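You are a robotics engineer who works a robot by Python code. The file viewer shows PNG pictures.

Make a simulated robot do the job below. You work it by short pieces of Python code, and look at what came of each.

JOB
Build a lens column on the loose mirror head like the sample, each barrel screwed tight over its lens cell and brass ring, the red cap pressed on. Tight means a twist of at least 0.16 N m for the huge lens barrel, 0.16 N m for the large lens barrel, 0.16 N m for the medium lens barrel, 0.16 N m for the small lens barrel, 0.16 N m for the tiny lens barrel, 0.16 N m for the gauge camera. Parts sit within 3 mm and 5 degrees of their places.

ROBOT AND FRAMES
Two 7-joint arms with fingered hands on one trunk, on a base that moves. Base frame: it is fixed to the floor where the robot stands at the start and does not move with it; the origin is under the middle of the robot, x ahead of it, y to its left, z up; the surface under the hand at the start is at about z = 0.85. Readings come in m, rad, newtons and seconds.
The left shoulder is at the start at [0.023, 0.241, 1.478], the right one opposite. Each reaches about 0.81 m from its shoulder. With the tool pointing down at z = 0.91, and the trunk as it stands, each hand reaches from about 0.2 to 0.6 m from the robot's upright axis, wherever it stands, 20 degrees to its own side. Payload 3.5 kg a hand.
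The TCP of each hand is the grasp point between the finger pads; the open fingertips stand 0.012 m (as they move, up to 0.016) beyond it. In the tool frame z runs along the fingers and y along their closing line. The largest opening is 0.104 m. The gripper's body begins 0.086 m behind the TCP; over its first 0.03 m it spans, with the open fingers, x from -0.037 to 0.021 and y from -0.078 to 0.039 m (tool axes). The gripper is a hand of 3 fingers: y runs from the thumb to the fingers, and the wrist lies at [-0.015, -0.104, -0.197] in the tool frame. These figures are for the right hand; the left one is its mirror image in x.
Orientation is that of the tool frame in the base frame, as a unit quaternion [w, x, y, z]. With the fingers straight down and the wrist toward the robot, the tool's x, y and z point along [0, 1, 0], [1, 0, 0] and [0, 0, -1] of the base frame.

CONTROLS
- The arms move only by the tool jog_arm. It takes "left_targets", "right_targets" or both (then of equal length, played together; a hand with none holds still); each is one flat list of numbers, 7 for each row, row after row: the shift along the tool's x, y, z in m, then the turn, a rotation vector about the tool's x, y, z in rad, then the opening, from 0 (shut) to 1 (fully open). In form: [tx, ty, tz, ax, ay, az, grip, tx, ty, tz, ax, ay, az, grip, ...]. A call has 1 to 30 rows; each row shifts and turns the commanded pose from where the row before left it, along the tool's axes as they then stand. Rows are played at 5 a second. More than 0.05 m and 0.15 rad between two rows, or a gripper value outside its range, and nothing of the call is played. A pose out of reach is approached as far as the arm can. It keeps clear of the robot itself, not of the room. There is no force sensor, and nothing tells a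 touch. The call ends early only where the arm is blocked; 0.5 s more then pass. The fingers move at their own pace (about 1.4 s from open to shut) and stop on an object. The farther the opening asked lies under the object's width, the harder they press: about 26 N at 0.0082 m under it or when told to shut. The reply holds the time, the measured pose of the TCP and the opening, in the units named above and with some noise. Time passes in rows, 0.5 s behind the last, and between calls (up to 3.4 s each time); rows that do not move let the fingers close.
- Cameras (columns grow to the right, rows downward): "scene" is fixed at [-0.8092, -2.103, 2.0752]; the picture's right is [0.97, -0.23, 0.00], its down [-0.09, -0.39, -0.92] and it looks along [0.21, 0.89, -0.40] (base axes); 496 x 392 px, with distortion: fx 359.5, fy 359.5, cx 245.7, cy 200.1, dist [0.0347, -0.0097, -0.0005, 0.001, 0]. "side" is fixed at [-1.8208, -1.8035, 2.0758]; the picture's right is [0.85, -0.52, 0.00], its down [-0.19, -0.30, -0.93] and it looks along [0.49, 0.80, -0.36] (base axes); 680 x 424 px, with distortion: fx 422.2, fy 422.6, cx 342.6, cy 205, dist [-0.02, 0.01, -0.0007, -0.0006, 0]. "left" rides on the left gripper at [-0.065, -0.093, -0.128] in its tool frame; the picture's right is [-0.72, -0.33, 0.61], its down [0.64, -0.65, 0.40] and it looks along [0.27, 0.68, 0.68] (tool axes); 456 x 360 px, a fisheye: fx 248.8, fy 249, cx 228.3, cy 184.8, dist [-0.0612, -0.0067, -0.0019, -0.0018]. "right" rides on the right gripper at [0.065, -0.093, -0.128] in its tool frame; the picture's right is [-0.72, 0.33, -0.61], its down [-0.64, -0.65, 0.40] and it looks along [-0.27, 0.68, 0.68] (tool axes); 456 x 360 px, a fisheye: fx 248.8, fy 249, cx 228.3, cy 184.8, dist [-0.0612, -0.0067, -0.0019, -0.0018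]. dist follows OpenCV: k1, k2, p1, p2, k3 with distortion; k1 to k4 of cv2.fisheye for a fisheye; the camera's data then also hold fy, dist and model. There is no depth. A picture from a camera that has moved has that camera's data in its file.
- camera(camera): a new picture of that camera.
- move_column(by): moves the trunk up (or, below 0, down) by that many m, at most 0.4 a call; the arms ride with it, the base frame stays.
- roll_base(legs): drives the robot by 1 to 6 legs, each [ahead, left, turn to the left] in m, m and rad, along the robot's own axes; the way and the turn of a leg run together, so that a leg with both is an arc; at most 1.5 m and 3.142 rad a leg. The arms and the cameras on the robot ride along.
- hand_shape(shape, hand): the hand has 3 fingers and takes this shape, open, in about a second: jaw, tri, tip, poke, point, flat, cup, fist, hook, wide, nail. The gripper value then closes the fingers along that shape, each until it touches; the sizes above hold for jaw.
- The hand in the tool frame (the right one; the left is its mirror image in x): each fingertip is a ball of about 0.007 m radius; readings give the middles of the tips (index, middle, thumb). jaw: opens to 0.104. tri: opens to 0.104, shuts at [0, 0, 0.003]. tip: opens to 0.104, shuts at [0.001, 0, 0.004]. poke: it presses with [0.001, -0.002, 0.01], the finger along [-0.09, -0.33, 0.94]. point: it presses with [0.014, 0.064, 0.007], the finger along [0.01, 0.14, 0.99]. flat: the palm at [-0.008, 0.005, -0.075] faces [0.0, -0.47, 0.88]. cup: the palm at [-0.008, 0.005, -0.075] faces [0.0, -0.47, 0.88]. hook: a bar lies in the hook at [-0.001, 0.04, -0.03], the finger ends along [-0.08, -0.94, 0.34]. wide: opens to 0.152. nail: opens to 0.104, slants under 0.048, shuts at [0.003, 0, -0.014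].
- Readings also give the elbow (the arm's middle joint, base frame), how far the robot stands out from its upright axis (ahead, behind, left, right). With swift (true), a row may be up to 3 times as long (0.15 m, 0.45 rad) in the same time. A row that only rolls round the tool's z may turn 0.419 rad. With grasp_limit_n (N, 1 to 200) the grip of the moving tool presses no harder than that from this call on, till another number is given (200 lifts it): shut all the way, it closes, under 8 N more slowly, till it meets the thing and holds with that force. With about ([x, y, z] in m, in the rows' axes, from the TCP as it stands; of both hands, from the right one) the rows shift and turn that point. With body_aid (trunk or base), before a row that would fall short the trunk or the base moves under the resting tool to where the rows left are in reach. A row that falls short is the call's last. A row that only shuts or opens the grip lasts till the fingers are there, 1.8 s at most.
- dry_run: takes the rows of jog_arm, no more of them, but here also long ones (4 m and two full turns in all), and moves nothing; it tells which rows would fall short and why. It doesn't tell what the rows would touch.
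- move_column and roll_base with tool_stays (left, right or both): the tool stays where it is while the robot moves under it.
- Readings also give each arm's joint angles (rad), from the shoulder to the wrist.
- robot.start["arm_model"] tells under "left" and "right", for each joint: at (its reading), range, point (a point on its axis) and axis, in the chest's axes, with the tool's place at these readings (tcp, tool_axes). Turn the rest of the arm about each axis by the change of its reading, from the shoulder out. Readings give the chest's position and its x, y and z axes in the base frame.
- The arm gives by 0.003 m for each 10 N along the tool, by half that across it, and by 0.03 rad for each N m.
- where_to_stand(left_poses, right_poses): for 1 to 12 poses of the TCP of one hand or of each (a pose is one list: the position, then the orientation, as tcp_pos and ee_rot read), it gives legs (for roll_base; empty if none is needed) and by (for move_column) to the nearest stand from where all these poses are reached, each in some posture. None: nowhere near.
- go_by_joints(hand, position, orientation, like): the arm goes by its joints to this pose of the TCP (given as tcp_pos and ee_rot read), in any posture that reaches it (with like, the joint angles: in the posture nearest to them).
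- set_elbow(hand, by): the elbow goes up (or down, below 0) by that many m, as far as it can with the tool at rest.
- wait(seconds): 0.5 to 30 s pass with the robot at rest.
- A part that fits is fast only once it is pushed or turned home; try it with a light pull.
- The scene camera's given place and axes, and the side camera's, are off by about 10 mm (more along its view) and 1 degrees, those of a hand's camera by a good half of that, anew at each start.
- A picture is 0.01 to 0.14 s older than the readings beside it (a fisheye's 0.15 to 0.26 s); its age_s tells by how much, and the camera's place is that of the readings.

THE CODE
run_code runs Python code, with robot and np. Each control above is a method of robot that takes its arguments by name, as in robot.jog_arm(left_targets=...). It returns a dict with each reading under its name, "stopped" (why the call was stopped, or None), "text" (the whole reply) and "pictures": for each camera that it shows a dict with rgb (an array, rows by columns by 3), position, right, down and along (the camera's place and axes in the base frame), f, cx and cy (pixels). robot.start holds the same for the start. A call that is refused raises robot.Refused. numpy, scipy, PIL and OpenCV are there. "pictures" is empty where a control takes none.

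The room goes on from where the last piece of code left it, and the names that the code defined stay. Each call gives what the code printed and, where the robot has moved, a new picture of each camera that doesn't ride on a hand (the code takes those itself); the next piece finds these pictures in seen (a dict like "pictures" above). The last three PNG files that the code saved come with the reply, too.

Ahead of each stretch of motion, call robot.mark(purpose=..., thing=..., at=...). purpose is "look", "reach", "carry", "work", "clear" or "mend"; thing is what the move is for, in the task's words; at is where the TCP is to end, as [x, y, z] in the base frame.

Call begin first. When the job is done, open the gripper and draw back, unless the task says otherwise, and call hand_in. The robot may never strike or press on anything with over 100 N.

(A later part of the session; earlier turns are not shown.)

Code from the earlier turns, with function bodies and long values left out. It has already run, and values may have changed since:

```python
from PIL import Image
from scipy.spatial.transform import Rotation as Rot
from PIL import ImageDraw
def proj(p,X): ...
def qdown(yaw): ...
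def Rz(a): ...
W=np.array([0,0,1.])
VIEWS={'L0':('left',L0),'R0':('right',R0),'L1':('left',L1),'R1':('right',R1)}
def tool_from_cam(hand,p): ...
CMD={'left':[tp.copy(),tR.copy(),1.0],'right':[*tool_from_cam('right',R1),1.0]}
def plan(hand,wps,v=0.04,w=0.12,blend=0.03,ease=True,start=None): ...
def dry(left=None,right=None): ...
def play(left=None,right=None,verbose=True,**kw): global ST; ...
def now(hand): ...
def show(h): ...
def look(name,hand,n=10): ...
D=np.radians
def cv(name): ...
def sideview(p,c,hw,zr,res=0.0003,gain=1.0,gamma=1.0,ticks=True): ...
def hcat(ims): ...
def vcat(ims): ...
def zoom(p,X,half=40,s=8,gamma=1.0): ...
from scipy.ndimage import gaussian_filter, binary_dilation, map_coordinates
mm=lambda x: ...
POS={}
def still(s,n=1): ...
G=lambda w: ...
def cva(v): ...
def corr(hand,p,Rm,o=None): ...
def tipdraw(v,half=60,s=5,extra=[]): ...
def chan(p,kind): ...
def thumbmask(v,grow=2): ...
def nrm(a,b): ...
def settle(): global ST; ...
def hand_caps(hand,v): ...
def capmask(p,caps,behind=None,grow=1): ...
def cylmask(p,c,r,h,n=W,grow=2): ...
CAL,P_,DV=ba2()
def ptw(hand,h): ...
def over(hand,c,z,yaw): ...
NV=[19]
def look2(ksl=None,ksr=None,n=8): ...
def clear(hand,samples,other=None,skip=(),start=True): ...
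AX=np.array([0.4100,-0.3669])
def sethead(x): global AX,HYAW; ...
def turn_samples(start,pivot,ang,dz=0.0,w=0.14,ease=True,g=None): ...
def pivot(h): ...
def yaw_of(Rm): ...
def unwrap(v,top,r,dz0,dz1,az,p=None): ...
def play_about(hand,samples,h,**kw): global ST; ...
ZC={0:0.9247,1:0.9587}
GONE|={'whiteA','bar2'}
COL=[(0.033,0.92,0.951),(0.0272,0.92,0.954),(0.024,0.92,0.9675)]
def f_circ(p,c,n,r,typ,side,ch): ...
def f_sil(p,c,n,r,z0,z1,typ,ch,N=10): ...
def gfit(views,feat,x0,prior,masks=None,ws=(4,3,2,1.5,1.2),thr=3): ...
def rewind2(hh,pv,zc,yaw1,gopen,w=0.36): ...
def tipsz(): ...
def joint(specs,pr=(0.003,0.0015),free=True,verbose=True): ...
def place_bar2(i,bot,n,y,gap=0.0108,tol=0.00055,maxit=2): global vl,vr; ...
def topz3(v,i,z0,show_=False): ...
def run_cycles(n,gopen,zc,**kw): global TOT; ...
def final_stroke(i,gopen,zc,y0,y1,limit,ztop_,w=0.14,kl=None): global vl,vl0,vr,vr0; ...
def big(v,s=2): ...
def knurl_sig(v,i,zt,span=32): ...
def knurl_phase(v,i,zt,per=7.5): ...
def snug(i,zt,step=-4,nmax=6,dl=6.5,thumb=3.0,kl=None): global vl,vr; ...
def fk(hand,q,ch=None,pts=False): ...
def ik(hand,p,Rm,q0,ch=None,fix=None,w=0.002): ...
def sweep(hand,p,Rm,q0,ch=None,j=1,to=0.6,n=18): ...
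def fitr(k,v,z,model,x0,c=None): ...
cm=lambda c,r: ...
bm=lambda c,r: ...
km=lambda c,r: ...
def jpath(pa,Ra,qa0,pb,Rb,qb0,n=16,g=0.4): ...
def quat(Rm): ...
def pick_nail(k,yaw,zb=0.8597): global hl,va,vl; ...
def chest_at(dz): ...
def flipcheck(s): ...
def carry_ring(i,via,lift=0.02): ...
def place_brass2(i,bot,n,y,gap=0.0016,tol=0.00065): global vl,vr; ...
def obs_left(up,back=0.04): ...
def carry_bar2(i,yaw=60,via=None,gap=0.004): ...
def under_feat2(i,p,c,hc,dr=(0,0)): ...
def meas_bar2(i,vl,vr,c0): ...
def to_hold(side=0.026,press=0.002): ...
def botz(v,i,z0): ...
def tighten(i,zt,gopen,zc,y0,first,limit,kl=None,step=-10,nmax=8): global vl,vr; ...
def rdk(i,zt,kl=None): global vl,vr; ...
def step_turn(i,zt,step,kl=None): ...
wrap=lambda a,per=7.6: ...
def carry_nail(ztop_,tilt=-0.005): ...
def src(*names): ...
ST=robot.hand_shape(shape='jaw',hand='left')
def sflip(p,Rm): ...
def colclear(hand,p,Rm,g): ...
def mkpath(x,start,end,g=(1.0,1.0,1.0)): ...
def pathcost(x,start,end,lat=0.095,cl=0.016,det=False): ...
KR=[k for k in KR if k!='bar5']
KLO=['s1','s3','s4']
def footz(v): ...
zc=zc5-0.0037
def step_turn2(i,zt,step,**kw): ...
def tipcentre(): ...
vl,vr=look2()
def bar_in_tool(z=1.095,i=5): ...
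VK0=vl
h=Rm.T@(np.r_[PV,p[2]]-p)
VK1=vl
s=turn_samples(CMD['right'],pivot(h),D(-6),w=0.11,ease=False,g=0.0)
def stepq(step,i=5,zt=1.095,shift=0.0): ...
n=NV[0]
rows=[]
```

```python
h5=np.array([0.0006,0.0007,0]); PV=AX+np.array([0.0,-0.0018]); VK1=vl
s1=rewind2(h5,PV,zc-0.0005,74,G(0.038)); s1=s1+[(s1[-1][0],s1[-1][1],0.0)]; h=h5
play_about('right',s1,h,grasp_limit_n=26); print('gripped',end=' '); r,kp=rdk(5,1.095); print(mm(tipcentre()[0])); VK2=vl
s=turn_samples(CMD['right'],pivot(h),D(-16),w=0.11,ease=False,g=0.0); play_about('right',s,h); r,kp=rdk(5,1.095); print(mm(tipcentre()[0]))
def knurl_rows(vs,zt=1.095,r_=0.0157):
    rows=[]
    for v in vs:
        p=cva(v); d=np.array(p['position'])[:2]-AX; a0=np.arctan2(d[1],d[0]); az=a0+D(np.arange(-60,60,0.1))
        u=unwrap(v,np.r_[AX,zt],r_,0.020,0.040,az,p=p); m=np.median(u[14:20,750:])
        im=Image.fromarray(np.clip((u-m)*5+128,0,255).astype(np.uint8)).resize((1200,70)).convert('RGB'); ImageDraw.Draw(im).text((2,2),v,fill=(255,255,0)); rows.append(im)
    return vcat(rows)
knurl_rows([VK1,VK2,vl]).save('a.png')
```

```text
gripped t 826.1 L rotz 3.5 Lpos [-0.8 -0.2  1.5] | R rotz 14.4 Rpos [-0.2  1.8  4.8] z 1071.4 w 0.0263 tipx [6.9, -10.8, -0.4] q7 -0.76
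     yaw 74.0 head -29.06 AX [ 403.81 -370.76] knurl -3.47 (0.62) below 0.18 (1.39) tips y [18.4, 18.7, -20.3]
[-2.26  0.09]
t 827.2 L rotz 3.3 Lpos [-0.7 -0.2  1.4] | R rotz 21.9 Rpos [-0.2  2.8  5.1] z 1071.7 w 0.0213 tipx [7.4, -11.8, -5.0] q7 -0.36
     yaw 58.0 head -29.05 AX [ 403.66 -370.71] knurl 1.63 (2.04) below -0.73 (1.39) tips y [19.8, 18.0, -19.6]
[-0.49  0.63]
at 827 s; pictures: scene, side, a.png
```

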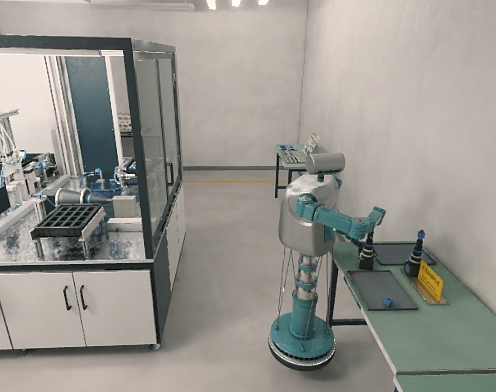

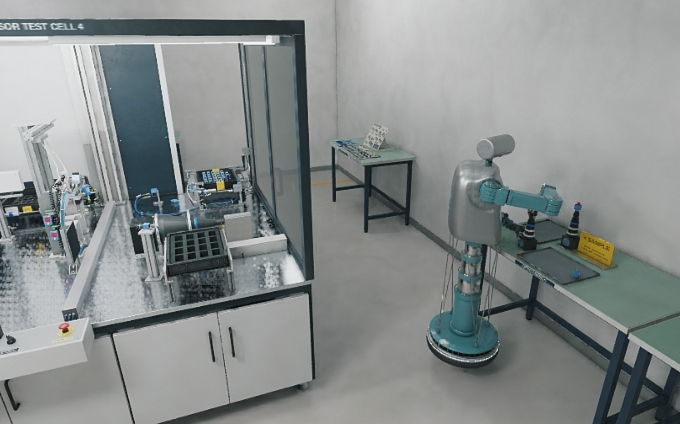

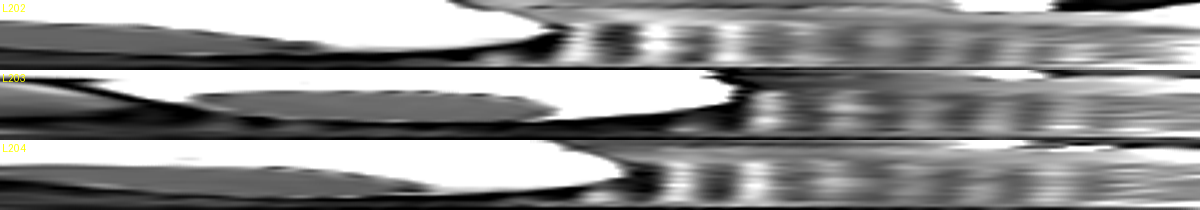

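```python
VK3=vl; VR3=vr
r,c=stepq(-6)
vcat([knurl_rows([VK2,VK3,vl]),hcat([zoom(cva(v),np.r_[AX,1.08],45,4,gamma=.6) for v in ('R'+VK2[1:],VR3,vr)])]).save('a.png')
```

```text
t 827.9 L rotz 1.8 Lpos [-0.7 -0.2  1.4] | R rotz 28.8 Rpos [1.4 1.6 4. ] z 1070.6 w 0.0188 tipx [6.5, -11.3, -4.0] q7 -0.20
     yaw 52.0 head -29.18 AX [ 403.55 -370.68] knurl 2.90 (2.72) below -0.21 (1.36) tips y [17.0, 16.6, -17.7]
     centre [-2.04  0.64]
at 828 s; pictures: scene, side, a.png
```

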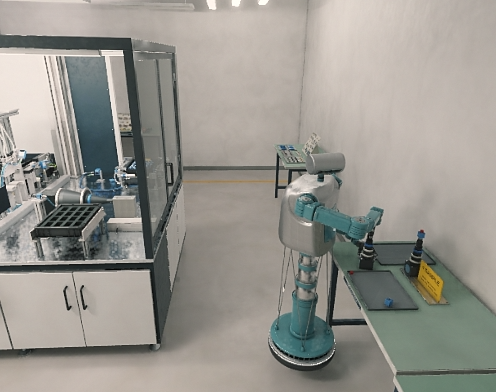

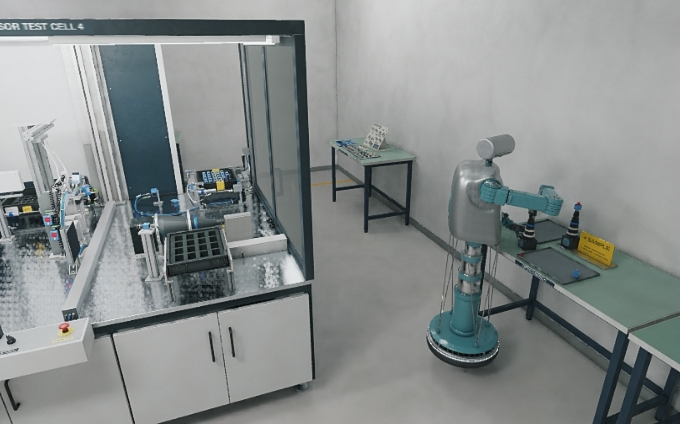

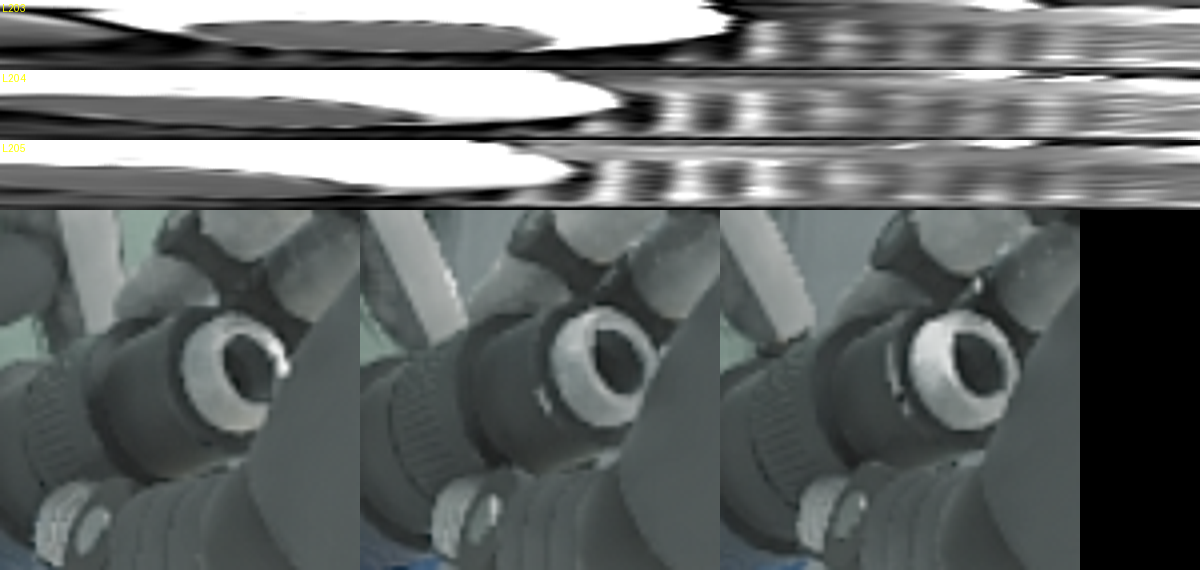

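```python
print(ST['right_fingertips'])
cands=[]
for k,(hand,p) in VIEWS.items():
    if hand not in('left','right'): continue
    try: q=cv(k)
    except Exception: continue
    X=np.array([0.312,-0.751,0.88]); d=X-np.array(q['position']); uv=proj(q,X)
    if d@np.array(q['along'])>0 and 15<uv[0]<441 and 15<uv[1]<345 and np.hypot(uv[0]-228,uv[1]-185)<250: cands.append((np.linalg.norm(d),k,np.degrees(np.arctan2(-d[1],-d[0])),np.degrees(np.arcsin(-d[2]/np.linalg.norm(d)))))
cands.sort(); print([(k,round(d,3),round(a),round(e)) for d,k,a,e in cands[:24]])
ims=[]
for d,k,a,e in cands[:18]:
    im=zoom(cv(k),[0.312,-0.751,0.88],25,4,gamma=.7); ImageDraw.Draw(im).text((2,2),k,fill=(255,255,0)); ims.append(im)
vcat([hcat(ims[i:i+6]) for i in(0,6,12)]).save('a.png')
```

```text
[[0.0065, 0.017, 0.0045], [-0.0113, 0.0166, 0.0036], [-0.004, -0.0177, 0.0022]]
[('R3', np.float64(0.294), 120, 61), ('R106', np.float64(0.321), 110, 21), ('R107', np.float64(0.325), 110, 22), ('R105', np.float64(0.339), 110, 28), ('R2', np.float64(0.506), 119, 74), ('R42', np.float64(0.513), 85, 21), ('R44', np.float64(0.513), 85, 21), ('R28', np.float64(0.514), 85, 21), ('R34', np.float64(0.514), 85, 21), ('R30', np.float64(0.514), 85, 21), ('R46', np.float64(0.514), 85, 21), ('R38', np.float64(0.515), 85, 21), ('R45', np.float64(0.515), 85, 21), ('R36', np.float64(0.515), 85, 21), ('R32', np.float64(0.515), 85, 21), ('R40', np.float64(0.516), 85, 21), ('R76', np.float64(0.532), 83, 24), ('L21', np.float64(0.533), 82, 21), ('L10', np.float64(0.535), 81, 21), ('L9', np.float64(0.536), 81, 21), ('L52', np.float64(0.537), 81, 22), ('L8', np.float64(0.538), 81, 22), ('L20', np.float64(0.538), 82, 22), ('L19', np.float64(0.538), 81, 22)]
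at 828 s; pictures: a.png
```

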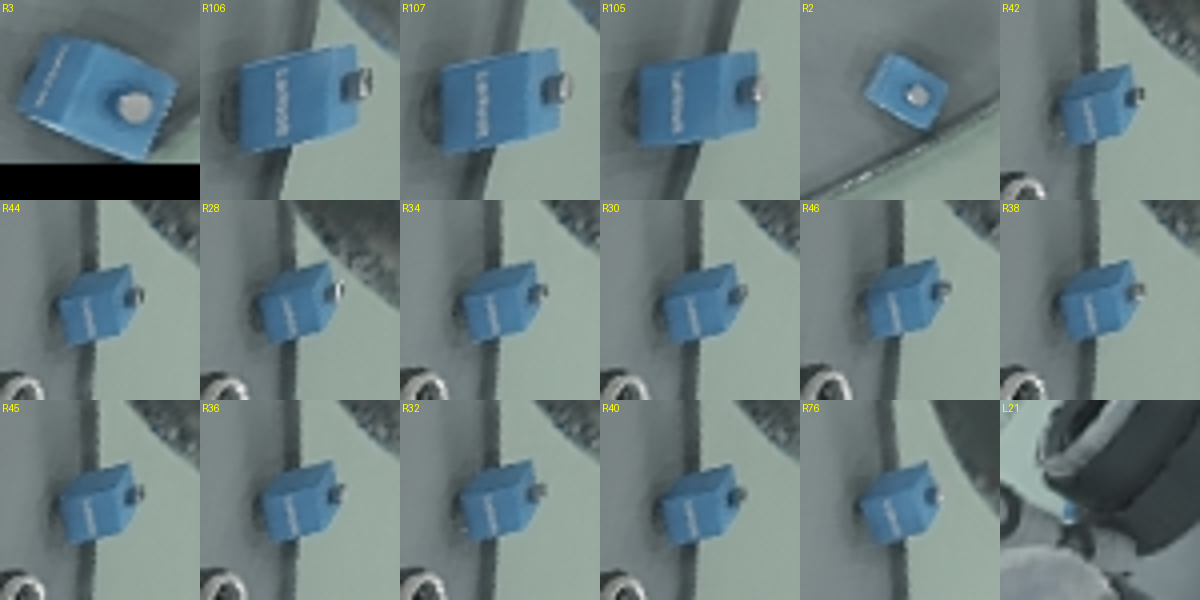

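```python
def boxR(yaw,n=W):
    n=np.array(n,float); ax=np.cross(W,n); return Rot.from_rotvec(ax).as_matrix()@Rz(yaw)
def f_box(p,top,Rb,a,b,H,N=10,ch='blue',inset=0.12):
    """silhouette edges of a box: top = centre of its top face"""
    cen=np.array(top)-Rb[:,2]*H/2; hd=np.array([a,b,H/2]); cam=np.array(p['position']); Xs=[];Es=[];Ts=[];ok=[]; tt=np.linspace(-1+2*inset,1-2*inset,N)
    for k in range(3):
        i,j=[m for m in range(3) if m!=k]
        for si in(-1,1):
            for sj in(-1,1):
                ni,nj=si*Rb[:,i],sj*Rb[:,j]; m=cen+ni*hd[i]+nj*hd[j]; fi,fj=(cam-m)@ni,(cam-m)@nj
                Xs.append(m+tt[:,None]*hd[k]*Rb[:,k]); Es.append(np.tile((ni+nj)/np.sqrt(2),(N,1))); Ts.append(np.tile(Rb[:,k]*hd[k]*(tt[1]-tt[0]),(N,1))); ok.append(np.full(N,fi*fj<0))
    return np.concatenate(Xs),np.concatenate(Es),np.concatenate(Ts),-1,ch,np.concatenate(ok)
vs=['R3','R106','R105','R2','R42']; ps=[cva(v) for v in vs]
best=None
for y0 in (0.3,0.45,0.6):
  for a0,b0 in ((0.0145,0.0145),):
    x,sd,q,im=gfit(ps,lambda x,j,p:[f_box(p,x[:3],boxR(x[3]),x[4],x[5],x[6])],[0.312,-0.751,0.894,y0,a0,b0,0.031],[.01,.01,.01,.5,.01,.01,.01],ws=(6,4,3,2,1.5,1.2))
    print(mm(x),mm(sd),q)
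    if best is None or q[1]<best[2][1]: best=(x,sd,q,im)
best[3].resize((best[3].width*2//3,best[3].height*2//3)).save('a.png')
```

```text
[ 311.54 -747.89  895.87  356.58   14.28   13.78   30.45] [0.08 0.14 0.19 6.67 0.06 0.14 0.3 ] (248, 0.16)
[ 311.54 -747.88  895.87  356.7    14.28   13.79   30.45] [0.08 0.14 0.19 6.66 0.06 0.14 0.3 ] (248, 0.17)
[ 311.54 -747.88  895.87  356.63   14.28   13.79   30.45] [0.08 0.14 0.19 6.65 0.06 0.14 0.3 ] (248, 0.17)
at 828 s; pictures: a.png
```

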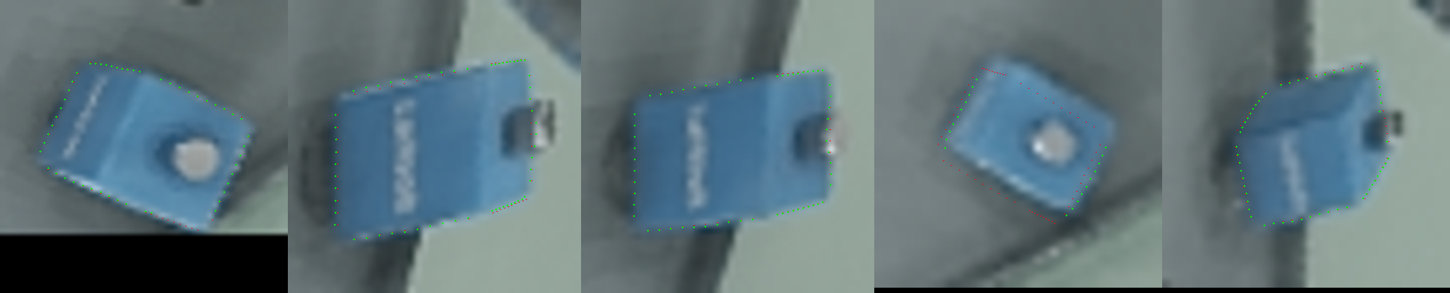

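```python
CAMX=best[0].copy()
vs=['L181','L183','R197','R196']; ps=[cva(v) for v in vs]; best=None
for y0 in (0,0.4,0.8,1.2):
    x,sd,q,im=gfit(ps,lambda x,j,p:[f_box(p,x[:3],boxR(x[3]),x[4],x[4],x[5])],[0.639,-0.508,1.136,y0,0.0141,0.0305],[.01,.01,.01,.5,.001,.002],ws=(8,6,4,3,2,1.5,1.2))
    print(mm(x),mm(sd),q)
    if best is None or q[1]<best[2][1]: best=(x,sd,q,im)
SX=best[0]
i1=hcat([sideview(p,SX[:2],0.025,(1.06,1.165),0.00018,gamma=.7) for p in ps])
vcat([best[3].resize((best[3].width*2//3,best[3].height*2//3)),i1]).save('a.png')
hcat([zoom(cv(v),[0.273,-0.429,0.862],22,8,gamma=.7) for v in ('R181','L181','R105')]).save('b.png')
```

```text
[ 642.69 -514.89 1137.5  -154.66   13.82   30.28] [ 0.37  0.43  0.21 34.54  0.07  0.25] (240, 0.3)
[ 642.7  -514.9  1137.51 -154.89   13.82   30.29] [ 0.37  0.43  0.21 34.46  0.07  0.25] (240, 0.3)
[ 644.72 -516.52 1135.66  735.24   18.11   28.17] [0.49 0.57 0.19 5.44 0.09 0.27] (222, 0.27)
[ 642.69 -514.89 1137.51 1414.94   13.82   30.29] [ 0.37  0.43  0.2  34.36  0.07  0.24] (240, 0.3)
at 828 s; pictures: a.png, b.png
```

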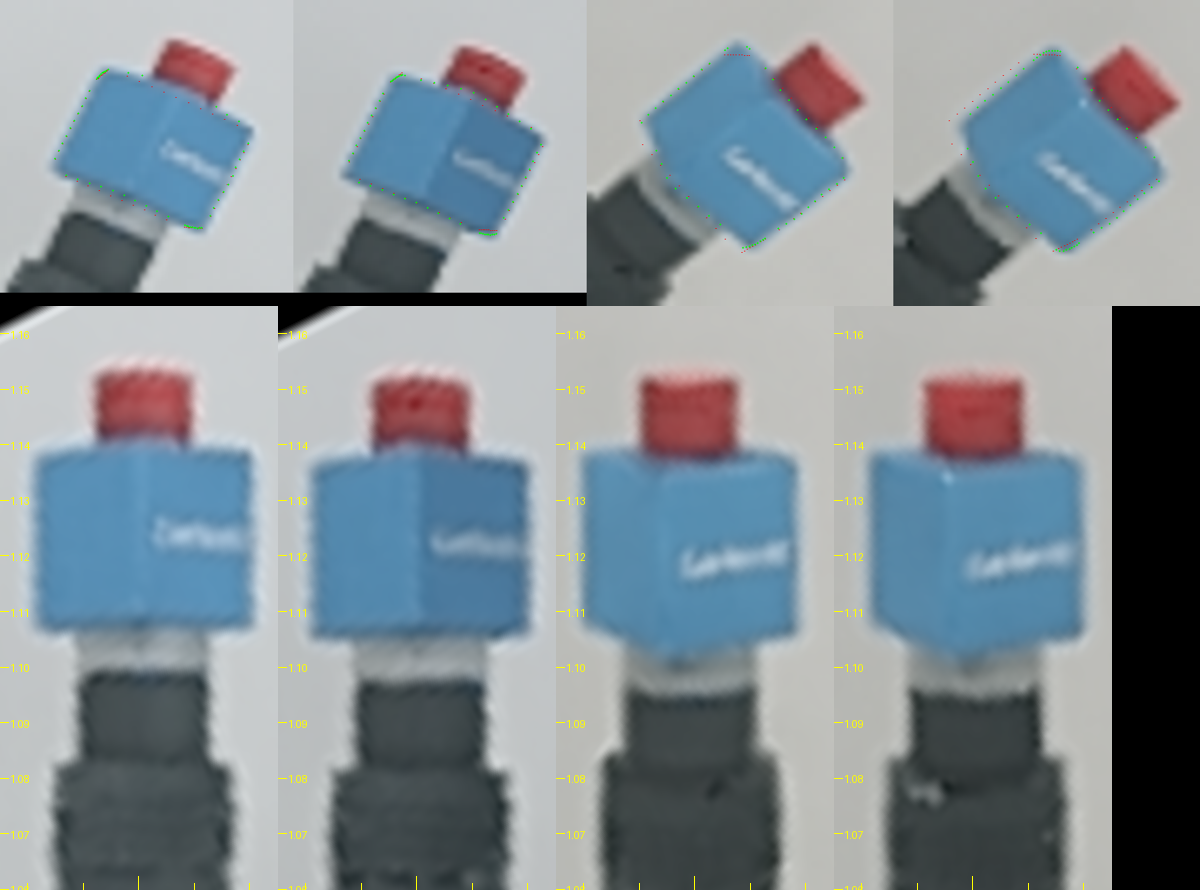

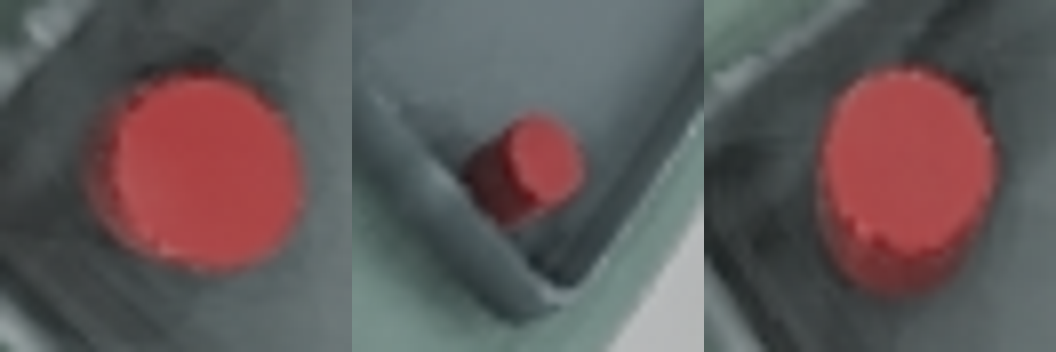

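```python
ZC[5]=1.095; COL.append((0.011,0.92,1.0955))
POS['cam']=np.r_[CAMX[:2],0.903]; YC=np.degrees(CAMX[3]); print(YC)
p,Rm,g=CMD['right']; gc=G(0.05)
pc,Rc=over('right',CAMX[:2],CAMX[2]-0.010+0.036,YC)
sr=[(p,Rm,G(0.046))]+plan('right',[(p+[0,-0.002,0.05],None,gc),(np.array([0.375,-0.50,1.10]),qdown(D(40)),gc),(pc+[0.005,0.04,0.04],Rc,gc),(pc,Rc,gc)],v=0.04,blend=0.025,start=(p,Rm,G(0.046)))
pl,Rl,_=CMD['left']; po,Ro=obs_left(0.10)
sl=[(pl,Rl,1.0)]+plan('left',[(pl-0.035*Rl[:,2]+[0,0,0.006],None,1.0),(po,Ro,1.0)],v=0.016,blend=0.015,start=(pl,Rl,1.0))
clear('right',sr,sl,skip=()); clear('left',sl,sr); dry(sl,sr); flipcheck(sl)
print([mm(a).round(0).tolist() for a,b,c in sr])
```

```text
20.430601353379902
right rows 15 wrist 0.401..0.513 column -8@0 cam 10@15 tray 56@15
left rows 10 wrist 0.298..0.384 cube -8@0 column 17@0 tray 24@0
dry every row is in reach
dry every row is in reach
flip dist [51, 48, 44, 39, 35, 31, 28, 24, 20, 18] q end [-0.61  0.36  0.18  2.27  1.27 -0.63  0.34]
[[404.0, -374.0, 1067.0], [404.0, -374.0, 1087.0], [402.0, -386.0, 1112.0], [394.0, -420.0, 1111.0], [385.0, -457.0, 1106.0], [376.0, -493.0, 1099.0], [368.0, -525.0, 1083.0], [359.0, -556.0, 1063.0], [351.0, -586.0, 1042.0], [342.0, -617.0, 1021.0], [333.0, -648.0, 1001.0], [325.0, -678.0, 980.0], [317.0, -708.0, 958.0], [313.0, -735.0, 933.0], [312.0, -746.0, 922.0]]
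at 828 s; pictures: scene, side
```

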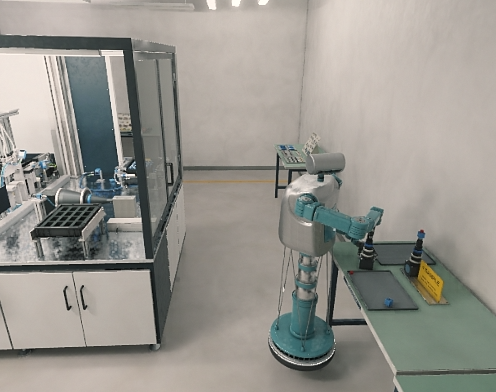

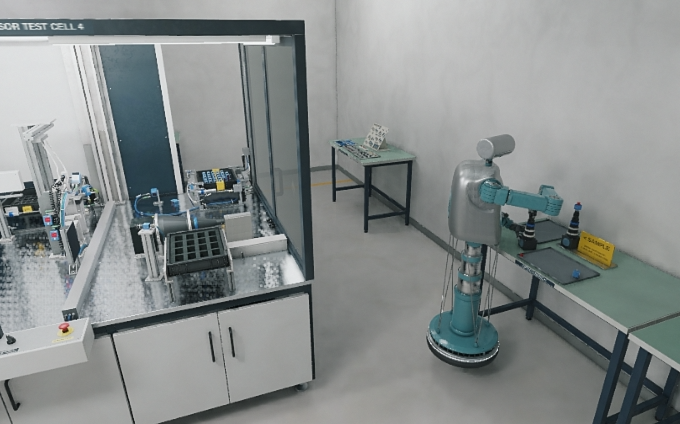

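```python
sr=[(p,Rm,G(0.046))]*2+plan('right',[(p+[0,0,0.058],None,gc),(np.array([0.375,-0.50,1.105]),qdown(D(40)),gc),(pc+[0.005,0.04,0.04],Rc,gc),(pc,Rc,gc)],v=0.04,blend=0.018,start=(p,Rm,G(0.046)))
clear('right',sr[1:],[CMD['left']],start=False)
robot.mark(purpose='reach',thing='gauge camera',at=[float(v) for v in pc-[0,0,0.036]])
play([(pl,Rl,0.0)]+sl,still(sr,1),verbose=False); settle(); show('left'); show('right')
vl,vr=look2()
x,sd,q,im=gfit([cv(vr),cva('R106'),cva('R42')],lambda x,j,p:[f_box(p,x[:3],boxR(x[3]),x[4],x[5],x[6])],CAMX,[.005,.005,.002,.2,.001,.001,.001],masks=[thumbmask(vr),None,None],ws=(5,4,3,2,1.5,1.2)); print(mm(x),mm(sd),q)
vcat([im,hcat([big(vl,1),big(vr,1)])]).save('a.png')
```

```text
right rows 15 wrist 0.401..0.513 column 5@0 cam 10@14 tray 56@14
left t 834.1 pos [ 0.4359 -0.3135  0.9987] meas-cmd mm [-0.8  0.1 -0.3] rot mrad [-0.9  4.6  3.3] w 0.1016 q [-0.61  0.37  0.17  2.26  1.28 -0.62  0.34]
right t 834.1 pos [ 0.3183 -0.7459  0.9235] meas-cmd mm [ 6.5 -0.3  1.6] rot mrad [ 2.5 -2.1 20.8] w 0.0495 q [ 1.16  0.67 -1.46  1.15  1.86 -0.8  -0.96]
[ 311.1  -747.7   895.85  313.86   14.49   13.41   30.81] [0.11 0.11 0.2  8.33 0.1  0.12 0.25] (158, 0.2)
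at 834 s; pictures: scene, side, a.png
```

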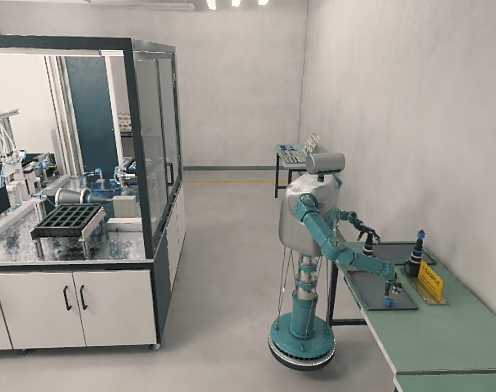

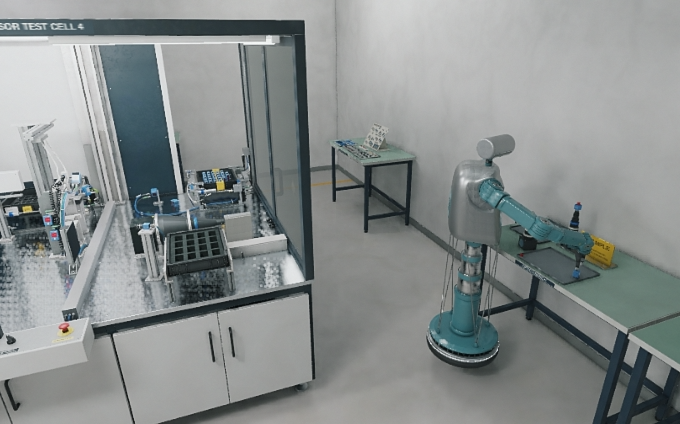

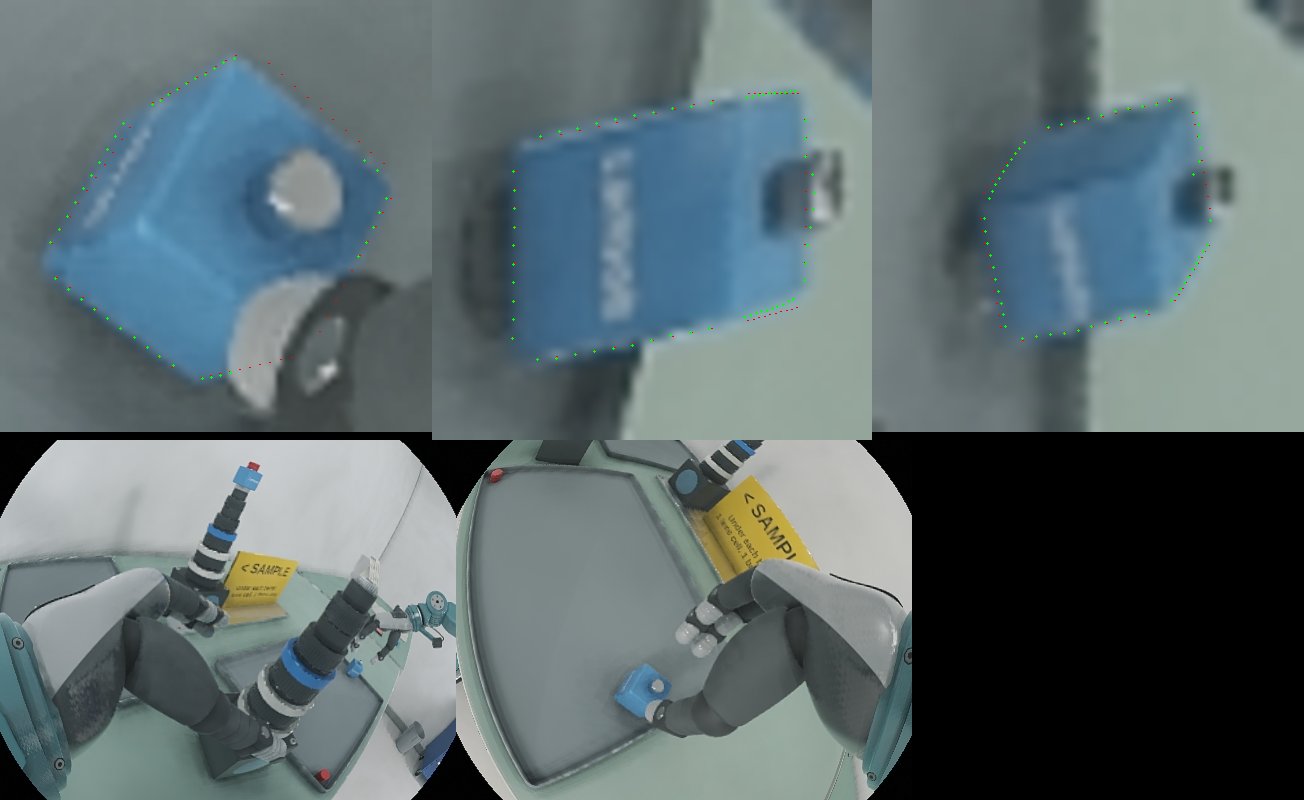

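```python
def cam_feat(p,top,Rb,a=0.0140,H=0.0305,stud=None):
    F=[f_box(p,top,Rb,a,a,H)]
    if stud: F+=[f_circ(p,np.array(top)+Rb[:,2]*stud[1],Rb[:,2],stud[0],1,'all','blue')]
    return F
x,sd,q,im=gfit([cv(vr)],lambda x,j,p:cam_feat(p,x[:3],boxR(x[3]),x[4],x[5],stud=(x[6],x[7])),[0.3111,-0.7477,0.8959,0.32,0.014,0.0305,0.0045,0.007],[.005,.005,.0003,.2,.001,.001,.002,.003],masks=[thumbmask(vr)],ws=(5,4,3,2,1.5,1.2)); print(mm(x),mm(sd),q)
im.save('a.png'); XC=x.copy()
```

```text
[ 310.   -747.76  895.9   351.31   13.6    30.62    4.83    7.92] [0.23 0.08 0.3  7.82 0.07 0.44 0.06 0.21] (143, 0.08)
at 834 s; pictures: a.png
```

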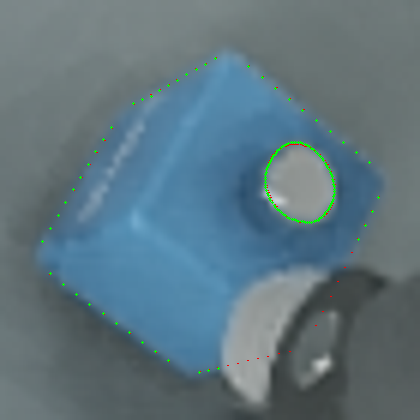

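```python
CA,CH_,CS=0.0137,0.0306,(0.0048,0.0079); HCAM=0.0413
p,Rm=now('right'); CMD['right']=[p-np.array([0,0.001,0.002]),Rm,CMD['right'][2]]
pc,Rc=corr('right',*over('right',[0.3103,-0.7478],0.8959-0.010,20.2)); g=G(0.044)
play(right=plan('right',[(pc+[0,0,0.012],Rc,g),(pc,Rc,g)],v=0.014,blend=0.006))
play(right=[(pc,Rc,0.0)],grasp_limit_n=12); print(ST['right_fingertips'])
NV[0]+=1; v='R%d'%NV[0]; look(v,'right'); GONE.add('cam')
x,sd,q,im=gfit([cv(v)],lambda x,j,p:cam_feat(p,x[:3],boxR(x[3]),CA,CH_,CS),XC[:4],[.005,.005,.0003,.2],masks=[thumbmask(v)],ws=(4,3,2,1.5,1.2)); print(mm(x),q)
tp_,Rt=tool_from_cam('right',VIEWS[v][1]); hr=Rt.T@(x[:3]-tp_); DYC=x[3]-D(yaw_of(Rt)); print('box top in tool',mm(hr),np.degrees(DYC))
hcat([im,tipdraw(v,60,4)]).save('a.png')
```

```text
right t 835.3 pos [ 0.3116 -0.7449  0.8881] meas-cmd mm [1.  1.7 4.2] rot mrad [ 4.7 -1.1 -3.3] w 0.0441 q [ 1.11  0.65 -1.48  1.09  1.89 -0.74 -1.01]
right t 836.7 pos [ 0.3111 -0.745   0.8879] meas-cmd mm [0.6 1.5 4. ] rot mrad [ 4.3 -0.2 -3.7] w 0.0249 q [ 1.11  0.65 -1.48  1.09  1.89 -0.74 -1.01]
[[0.0061, 0.0159, 0.0044], [-0.0111, 0.018, 0.0035], [0.0, -0.0228, 0.0033]]
[ 307.53 -749.13  895.41  387.82] (129, 0.07)
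box top in tool [-2.58 -4.78 -7.54] 2.2316106563917555
at 837 s; pictures: scene, side, a.png
```

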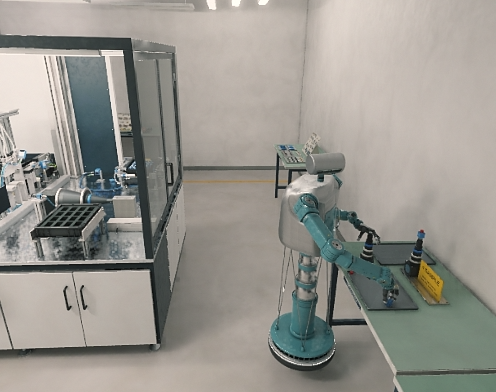

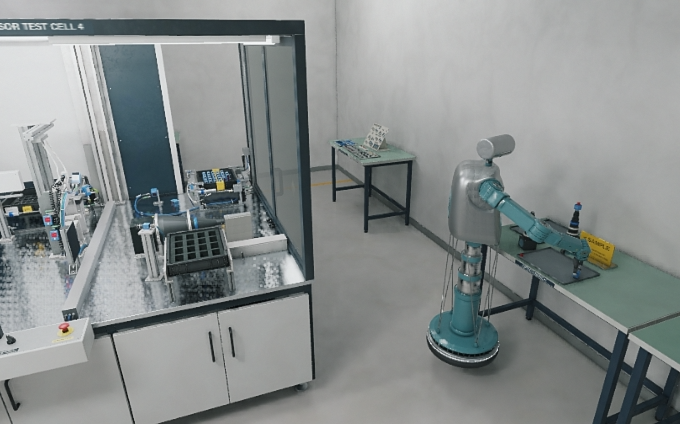

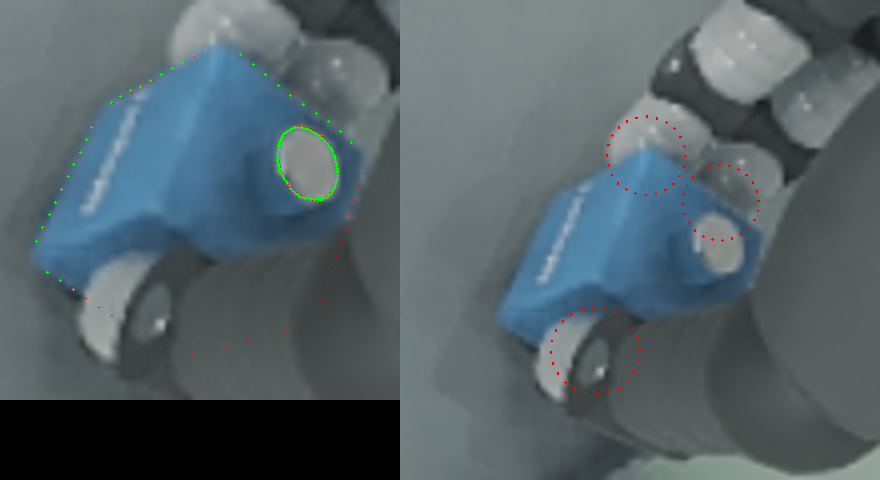

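```python
joint([(vl,KLO)],verbose=True)
hr0=np.array([-0.0025,-0.002,-0.0075])
Rw=qdown(D(60)); tc=np.r_[AX,ZC[5]+0.005+HCAM]-Rw@hr0-np.array([0,0.001,0.0035]); p=CMD['right'][0]; zs=tc[2]+0.016
s=plan('right',[(p+[0,0.002,0.04],None,None),(np.r_[0.345,-0.58,1.07],qdown(D(36)),None),(np.r_[0.385,-0.44,zs],qdown(D(54)),None),(np.r_[tc[:2],zs],Rw,None),(tc+[0,0,0.004],Rw,None)],v=0.032,blend=0.016); s=s+[(tc,Rw,0.0)]
clear('right',s,[CMD['left']]); dry(right=s); print([(round(np.hypot(*(q[0][:2]-AX))*1e3),round((q[0][2]+0.0075-HCAM)*1e3)) for q in s])
```

```text
head [ 403.41 -370.71] -26.89 adj [[-0.1, -0.8, 0.1, 0.3, 0.1, 2.4]] outliers ['L206:s4 1.6']
right rows 19 wrist 0.405..0.528 tray 18@0 column 25@19
dry every row is in reach
[(386, 867), (379, 894), (357, 914), (334, 934), (312, 954), (289, 974), (266, 994), (243, 1014), (220, 1033), (194, 1048), (168, 1062), (141, 1076), (114, 1090), (87, 1104), (59, 1112), (29, 1112), (2, 1111), (2, 1100), (2, 1096)]
at 837 s; pictures: scene, side
```

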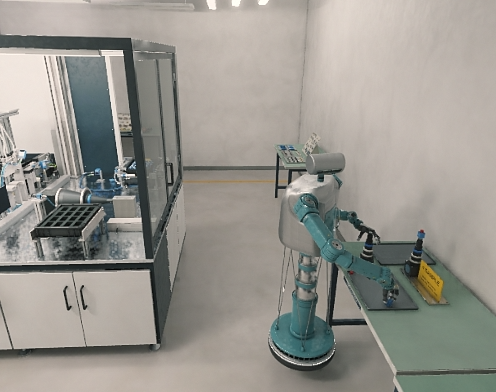

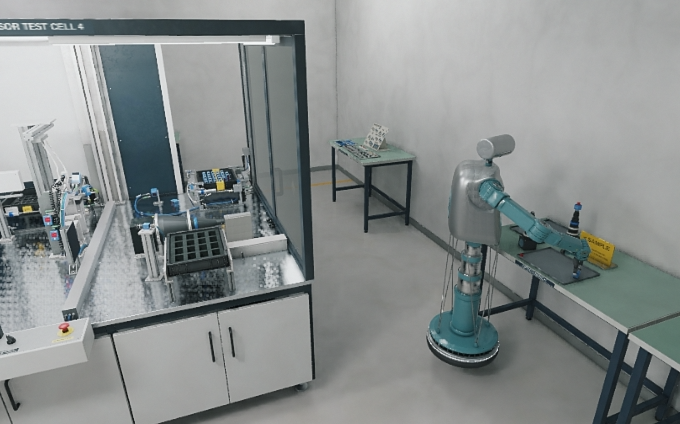

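```python
sethead(np.r_[0.4035,-0.3707,D(-29.1)])
robot.mark(purpose='carry',thing='gauge camera',at=[float(AX[0]),float(AX[1]),1.126])
play(right=still(s,1)); settle(); show('right'); print(ST['right_fingertips'])
vl,vr=look2(); joint([(vl,['s1','s3']),(vr,KR)],verbose=True)
vcat([hcat([sideview(cva(v),AX,0.03,(1.07,1.155),0.00016,gamma=.6) for v in (vl,vr)]+[zoom(cva(vr),np.r_[AX,1.12],55,4,gamma=.7)]),hcat([big(vl,1),big(vr,1)])]).save('a.png')
```

```text
right t 840.9 pos [ 0.4034 -0.3683  1.1354] meas-cmd mm [1.2 0.4 5.1] rot mrad [ 4.3 -4.  -8.6] w 0.0224 q [ 1.6   0.13 -1.52  1.68  1.74 -0.99 -0.32]
right t 841.4 pos [ 0.4033 -0.3686  1.1356] meas-cmd mm [1.  0.1 5.3] rot mrad [ 4.4 -4.3 -8.8] w 0.0224 q [ 1.6   0.13 -1.52  1.68  1.74 -0.99 -0.32]
[[0.0073, 0.0158, 0.0037], [-0.0115, 0.0169, 0.0043], [0.0008, -0.0231, 0.0029]]
head [ 402.9  -369.52] -25.77 adj [[-0.5, -2.0, -1.8, 0.3, -0.6, 0.8], [-2.7, -0.7, 60.3, 1.0, -2.0, -1.6]] outliers []
at 841 s; pictures: scene, side, a.png
```

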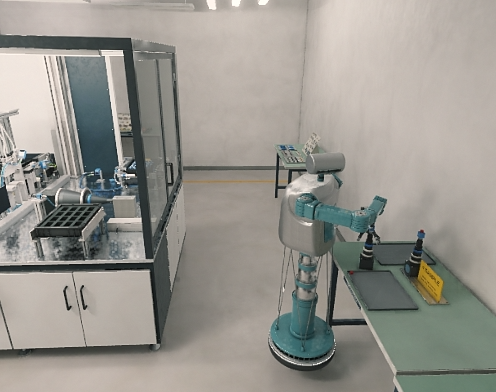

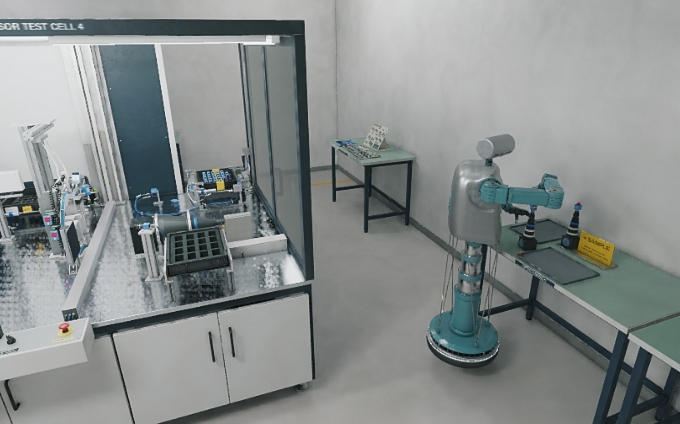

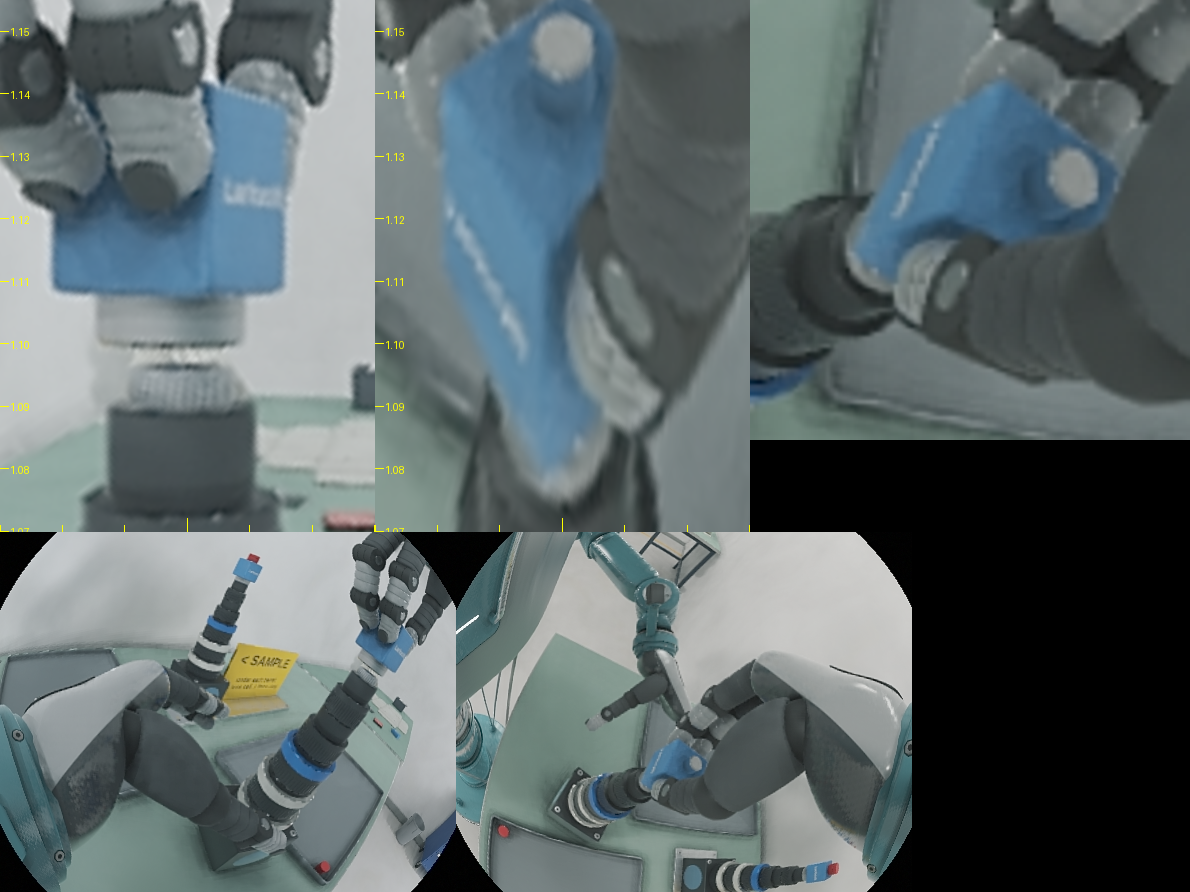

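```python
sethead(np.r_[0.4035,-0.3707,D(-29.1)]); DV.pop(vl,None); joint([(vr,KR)],verbose=True)
def col_feat(p,c,j):
    if j==0: return [f_sil(p,c,W,0.0112,-0.017,-0.007,1,'lum'),f_circ(p,c-[0,0,0.0056],W,0.0108,1,'near_up','lum'),f_sil(p,c,W,0.0151,-0.051,-0.043,1,'lum',5)]
    return [f_circ(p,c-[0,0,0.0186],W,0.0112,0,'near_dn','lum'),f_circ(p,c-[0,0,0.019],W,0.0153,0,'near_dn','lum'),f_sil(p,c,W,0.0157,-0.036,-0.022,1,'lum',8),f_sil(p,c,W,0.0195,-0.07,-0.056,1,'lum',8)]
def meas_cam(c0,yaw0,gap=True):
    ps=[cva(vl),cva(vr)]; mk=[thumbmask(vl)|capmask(ps[0],hand_caps('right',vr),c0,grow=2),thumbmask(vr)]
    def ft(x,j,p):
        Rb=boxR(x[3],nrm(x[4],x[5])); F=cam_feat(p,x[:3],Rb,CA,CH_,CS if j==1 else None); n=Rb[:,2]
        if j==1: F+=[f_circ(p,x[:3]-n*(HCAM-0.0003),n,0.0116,-1,'near_dn','lum')]
        return F
    x,sd,q,i1=gfit(ps,ft,[*c0,yaw0,0,0],[.005]*3+[.2,.05,.05],masks=mk,ws=(5,4,3,2,1.5,1.2)); n=nrm(x[4],x[5]); bot=x[:3]-HCAM*n
    mk2=[m|cylmask(p,x[:3]-0.03*n,0.0118,0.0113,n,grow=1)|cylmask(p,x[:3],0.019,0.0306,n,grow=0) for m,p in zip(mk,ps)]
    y,sd2,q2,i2=gfit(ps,lambda x,j,p:col_feat(p,x[:3],j),[*AX,ZC[5]],[.002,.002,.001],masks=mk2,ws=(3,2,1.5,1.2),thr=1.5)
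    print('box top',mm(x[:3]),'yaw %.1f'%np.degrees(x[3]),'tilt',mm(x[4:]),mm(sd),q,'| collar',mm(y),mm(sd2),q2,'-AX',mm(y[:2]-AX),'| bottom-collar',mm(bot-y)); vcat([i1,i2]).save('a.png'); return bot,n,y,x
bot,n,y,xc=meas_cam(ptw('right',np.array([-0.0025,-0.004,-0.0075])),D(62))
p=cva(vr); uv=proj(p,np.r_[AX,1.08]).astype(int); a=p['rgb'][uv[1]-45:uv[1]+45,uv[0]-45:uv[0]+45].astype(float); Image.fromarray(np.clip((a-20)*4,0,255).astype(np.uint8)).resize((720,720),Image.BICUBIC).save('b.png')
```

```text
head [ 403.69 -371.11] -29.35 adj [[1.1, 1.0, 0.5, -0.4, 1.0, -1.4]] outliers []
box top [ 405.75 -370.89 1138.01] yaw 61.3 tilt [  7.17 -22.  ] [0.09 0.07 0.08 9.18 3.63 4.46] (190, 0.18) | collar [ 403.   -372.1  1095.06] [0.08 0.14 0.09] (125, 0.26) -AX [-0.68 -0.98] | bottom-collar [2.46 2.11 1.66]
at 841 s; pictures: a.png, b.png
```

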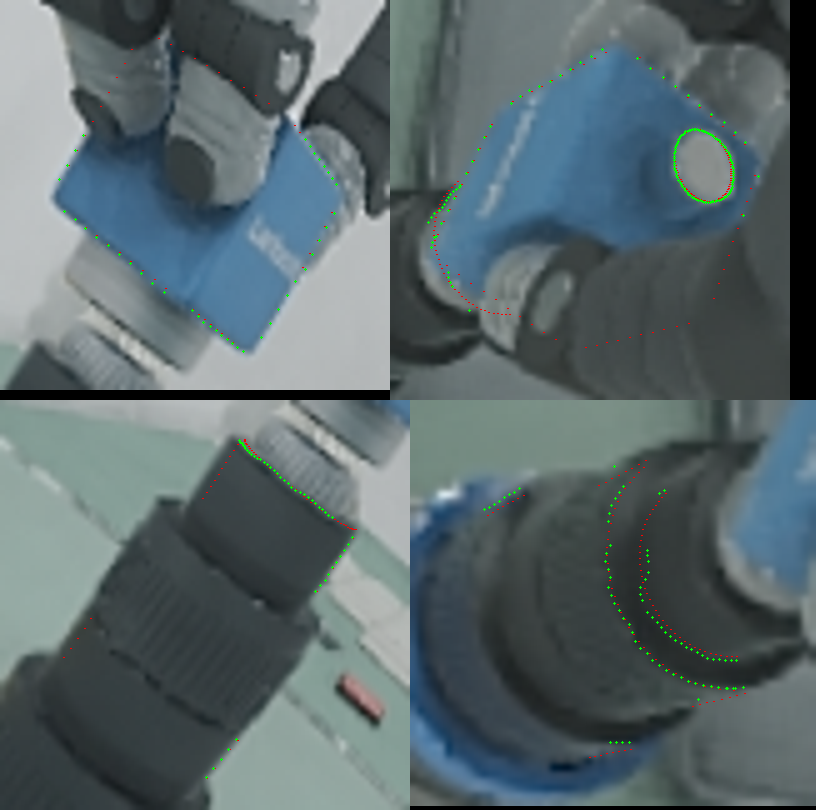

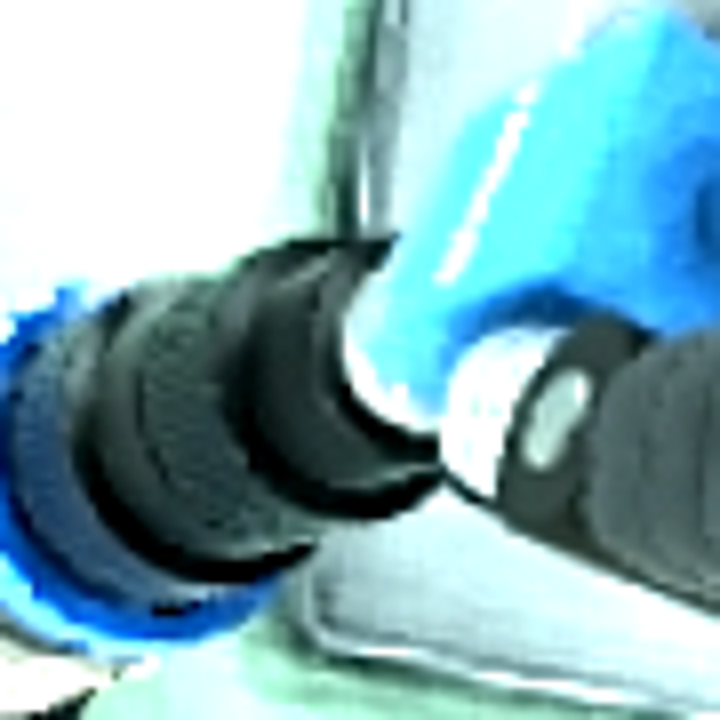

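```python
HCAM=0.0389
def col_feat(p,c,j,rn=0.0116,rc=0.0088):
    if j==0: return [f_sil(p,c,W,rn,-0.016,-0.008,1,'lum'),f_circ(p,c-[0,0,0.0056],W,rn-0.001,1,'near_up','lum'),f_sil(p,c,W,0.0156,-0.034,-0.024,1,'lum',6)]
    return [f_circ(p,c-[0,0,0.0054],W,rc,-1,'near_dn','lum'),f_circ(p,c-[0,0,0.0186],W,rn,-1,'near_dn','lum'),f_circ(p,c-[0,0,0.019],W,0.0150,1,'near_dn','lum')]
def meas_cam(c0,yaw0,free=False):
    ps=[cva(vl),cva(vr)]; mk=[thumbmask(vl)|capmask(ps[0],hand_caps('right',vr),c0,grow=2),thumbmask(vr)]
    x,sd,q,i1=gfit(ps,lambda x,j,p:cam_feat(p,x[:3],boxR(x[3],nrm(x[4],x[5])),CA,CH_,CS if j==1 else None),[*c0,yaw0,0,0],[.005]*3+[.2,.05,.05],masks=mk,ws=(5,4,3,2,1.5,1.2)); n=nrm(x[4],x[5]); bot=x[:3]-HCAM*n
    mk2=[thumbmask(vl),thumbmask(vr)|binary_dilation(chan(ps[1],'blue')>45,iterations=1)]; f_=0.001 if free else 1e-5
    y,sd2,q2,i2=gfit(ps,lambda x,j,p:col_feat(p,x[:3],j,x[3],x[4]),[*AX,ZC[5],0.0116,0.0088],[.002,.002,.001,f_,f_],masks=mk2,ws=(4,3,2,1.5,1.2),thr=1.5)
    print('box top',mm(x[:3]),'yaw %.1f'%np.degrees(x[3]),'tilt',mm(x[4:]),q,'| collar',mm(y),mm(sd2),q2,'-AX',mm(y[:2]-AX),'| bottom-collar',mm(bot-y[:3])); vcat([i1,i2]).save('a.png'); return bot,n,y[:3],x
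bot,n,y,xc=meas_cam(xc[:3],xc[3],free=True)
```

```text
box top [ 405.78 -370.87 1137.98] yaw 61.3 tilt [  7.94 -24.43] (167, 0.16) | collar [ 403.78 -371.65 1095.18   12.11    8.53] [0.08 0.15 0.09 0.08 0.14] (154, 0.28) -AX [ 0.09 -0.54] | bottom-collar [1.69 1.73 3.91]
at 841 s; pictures: a.png
```

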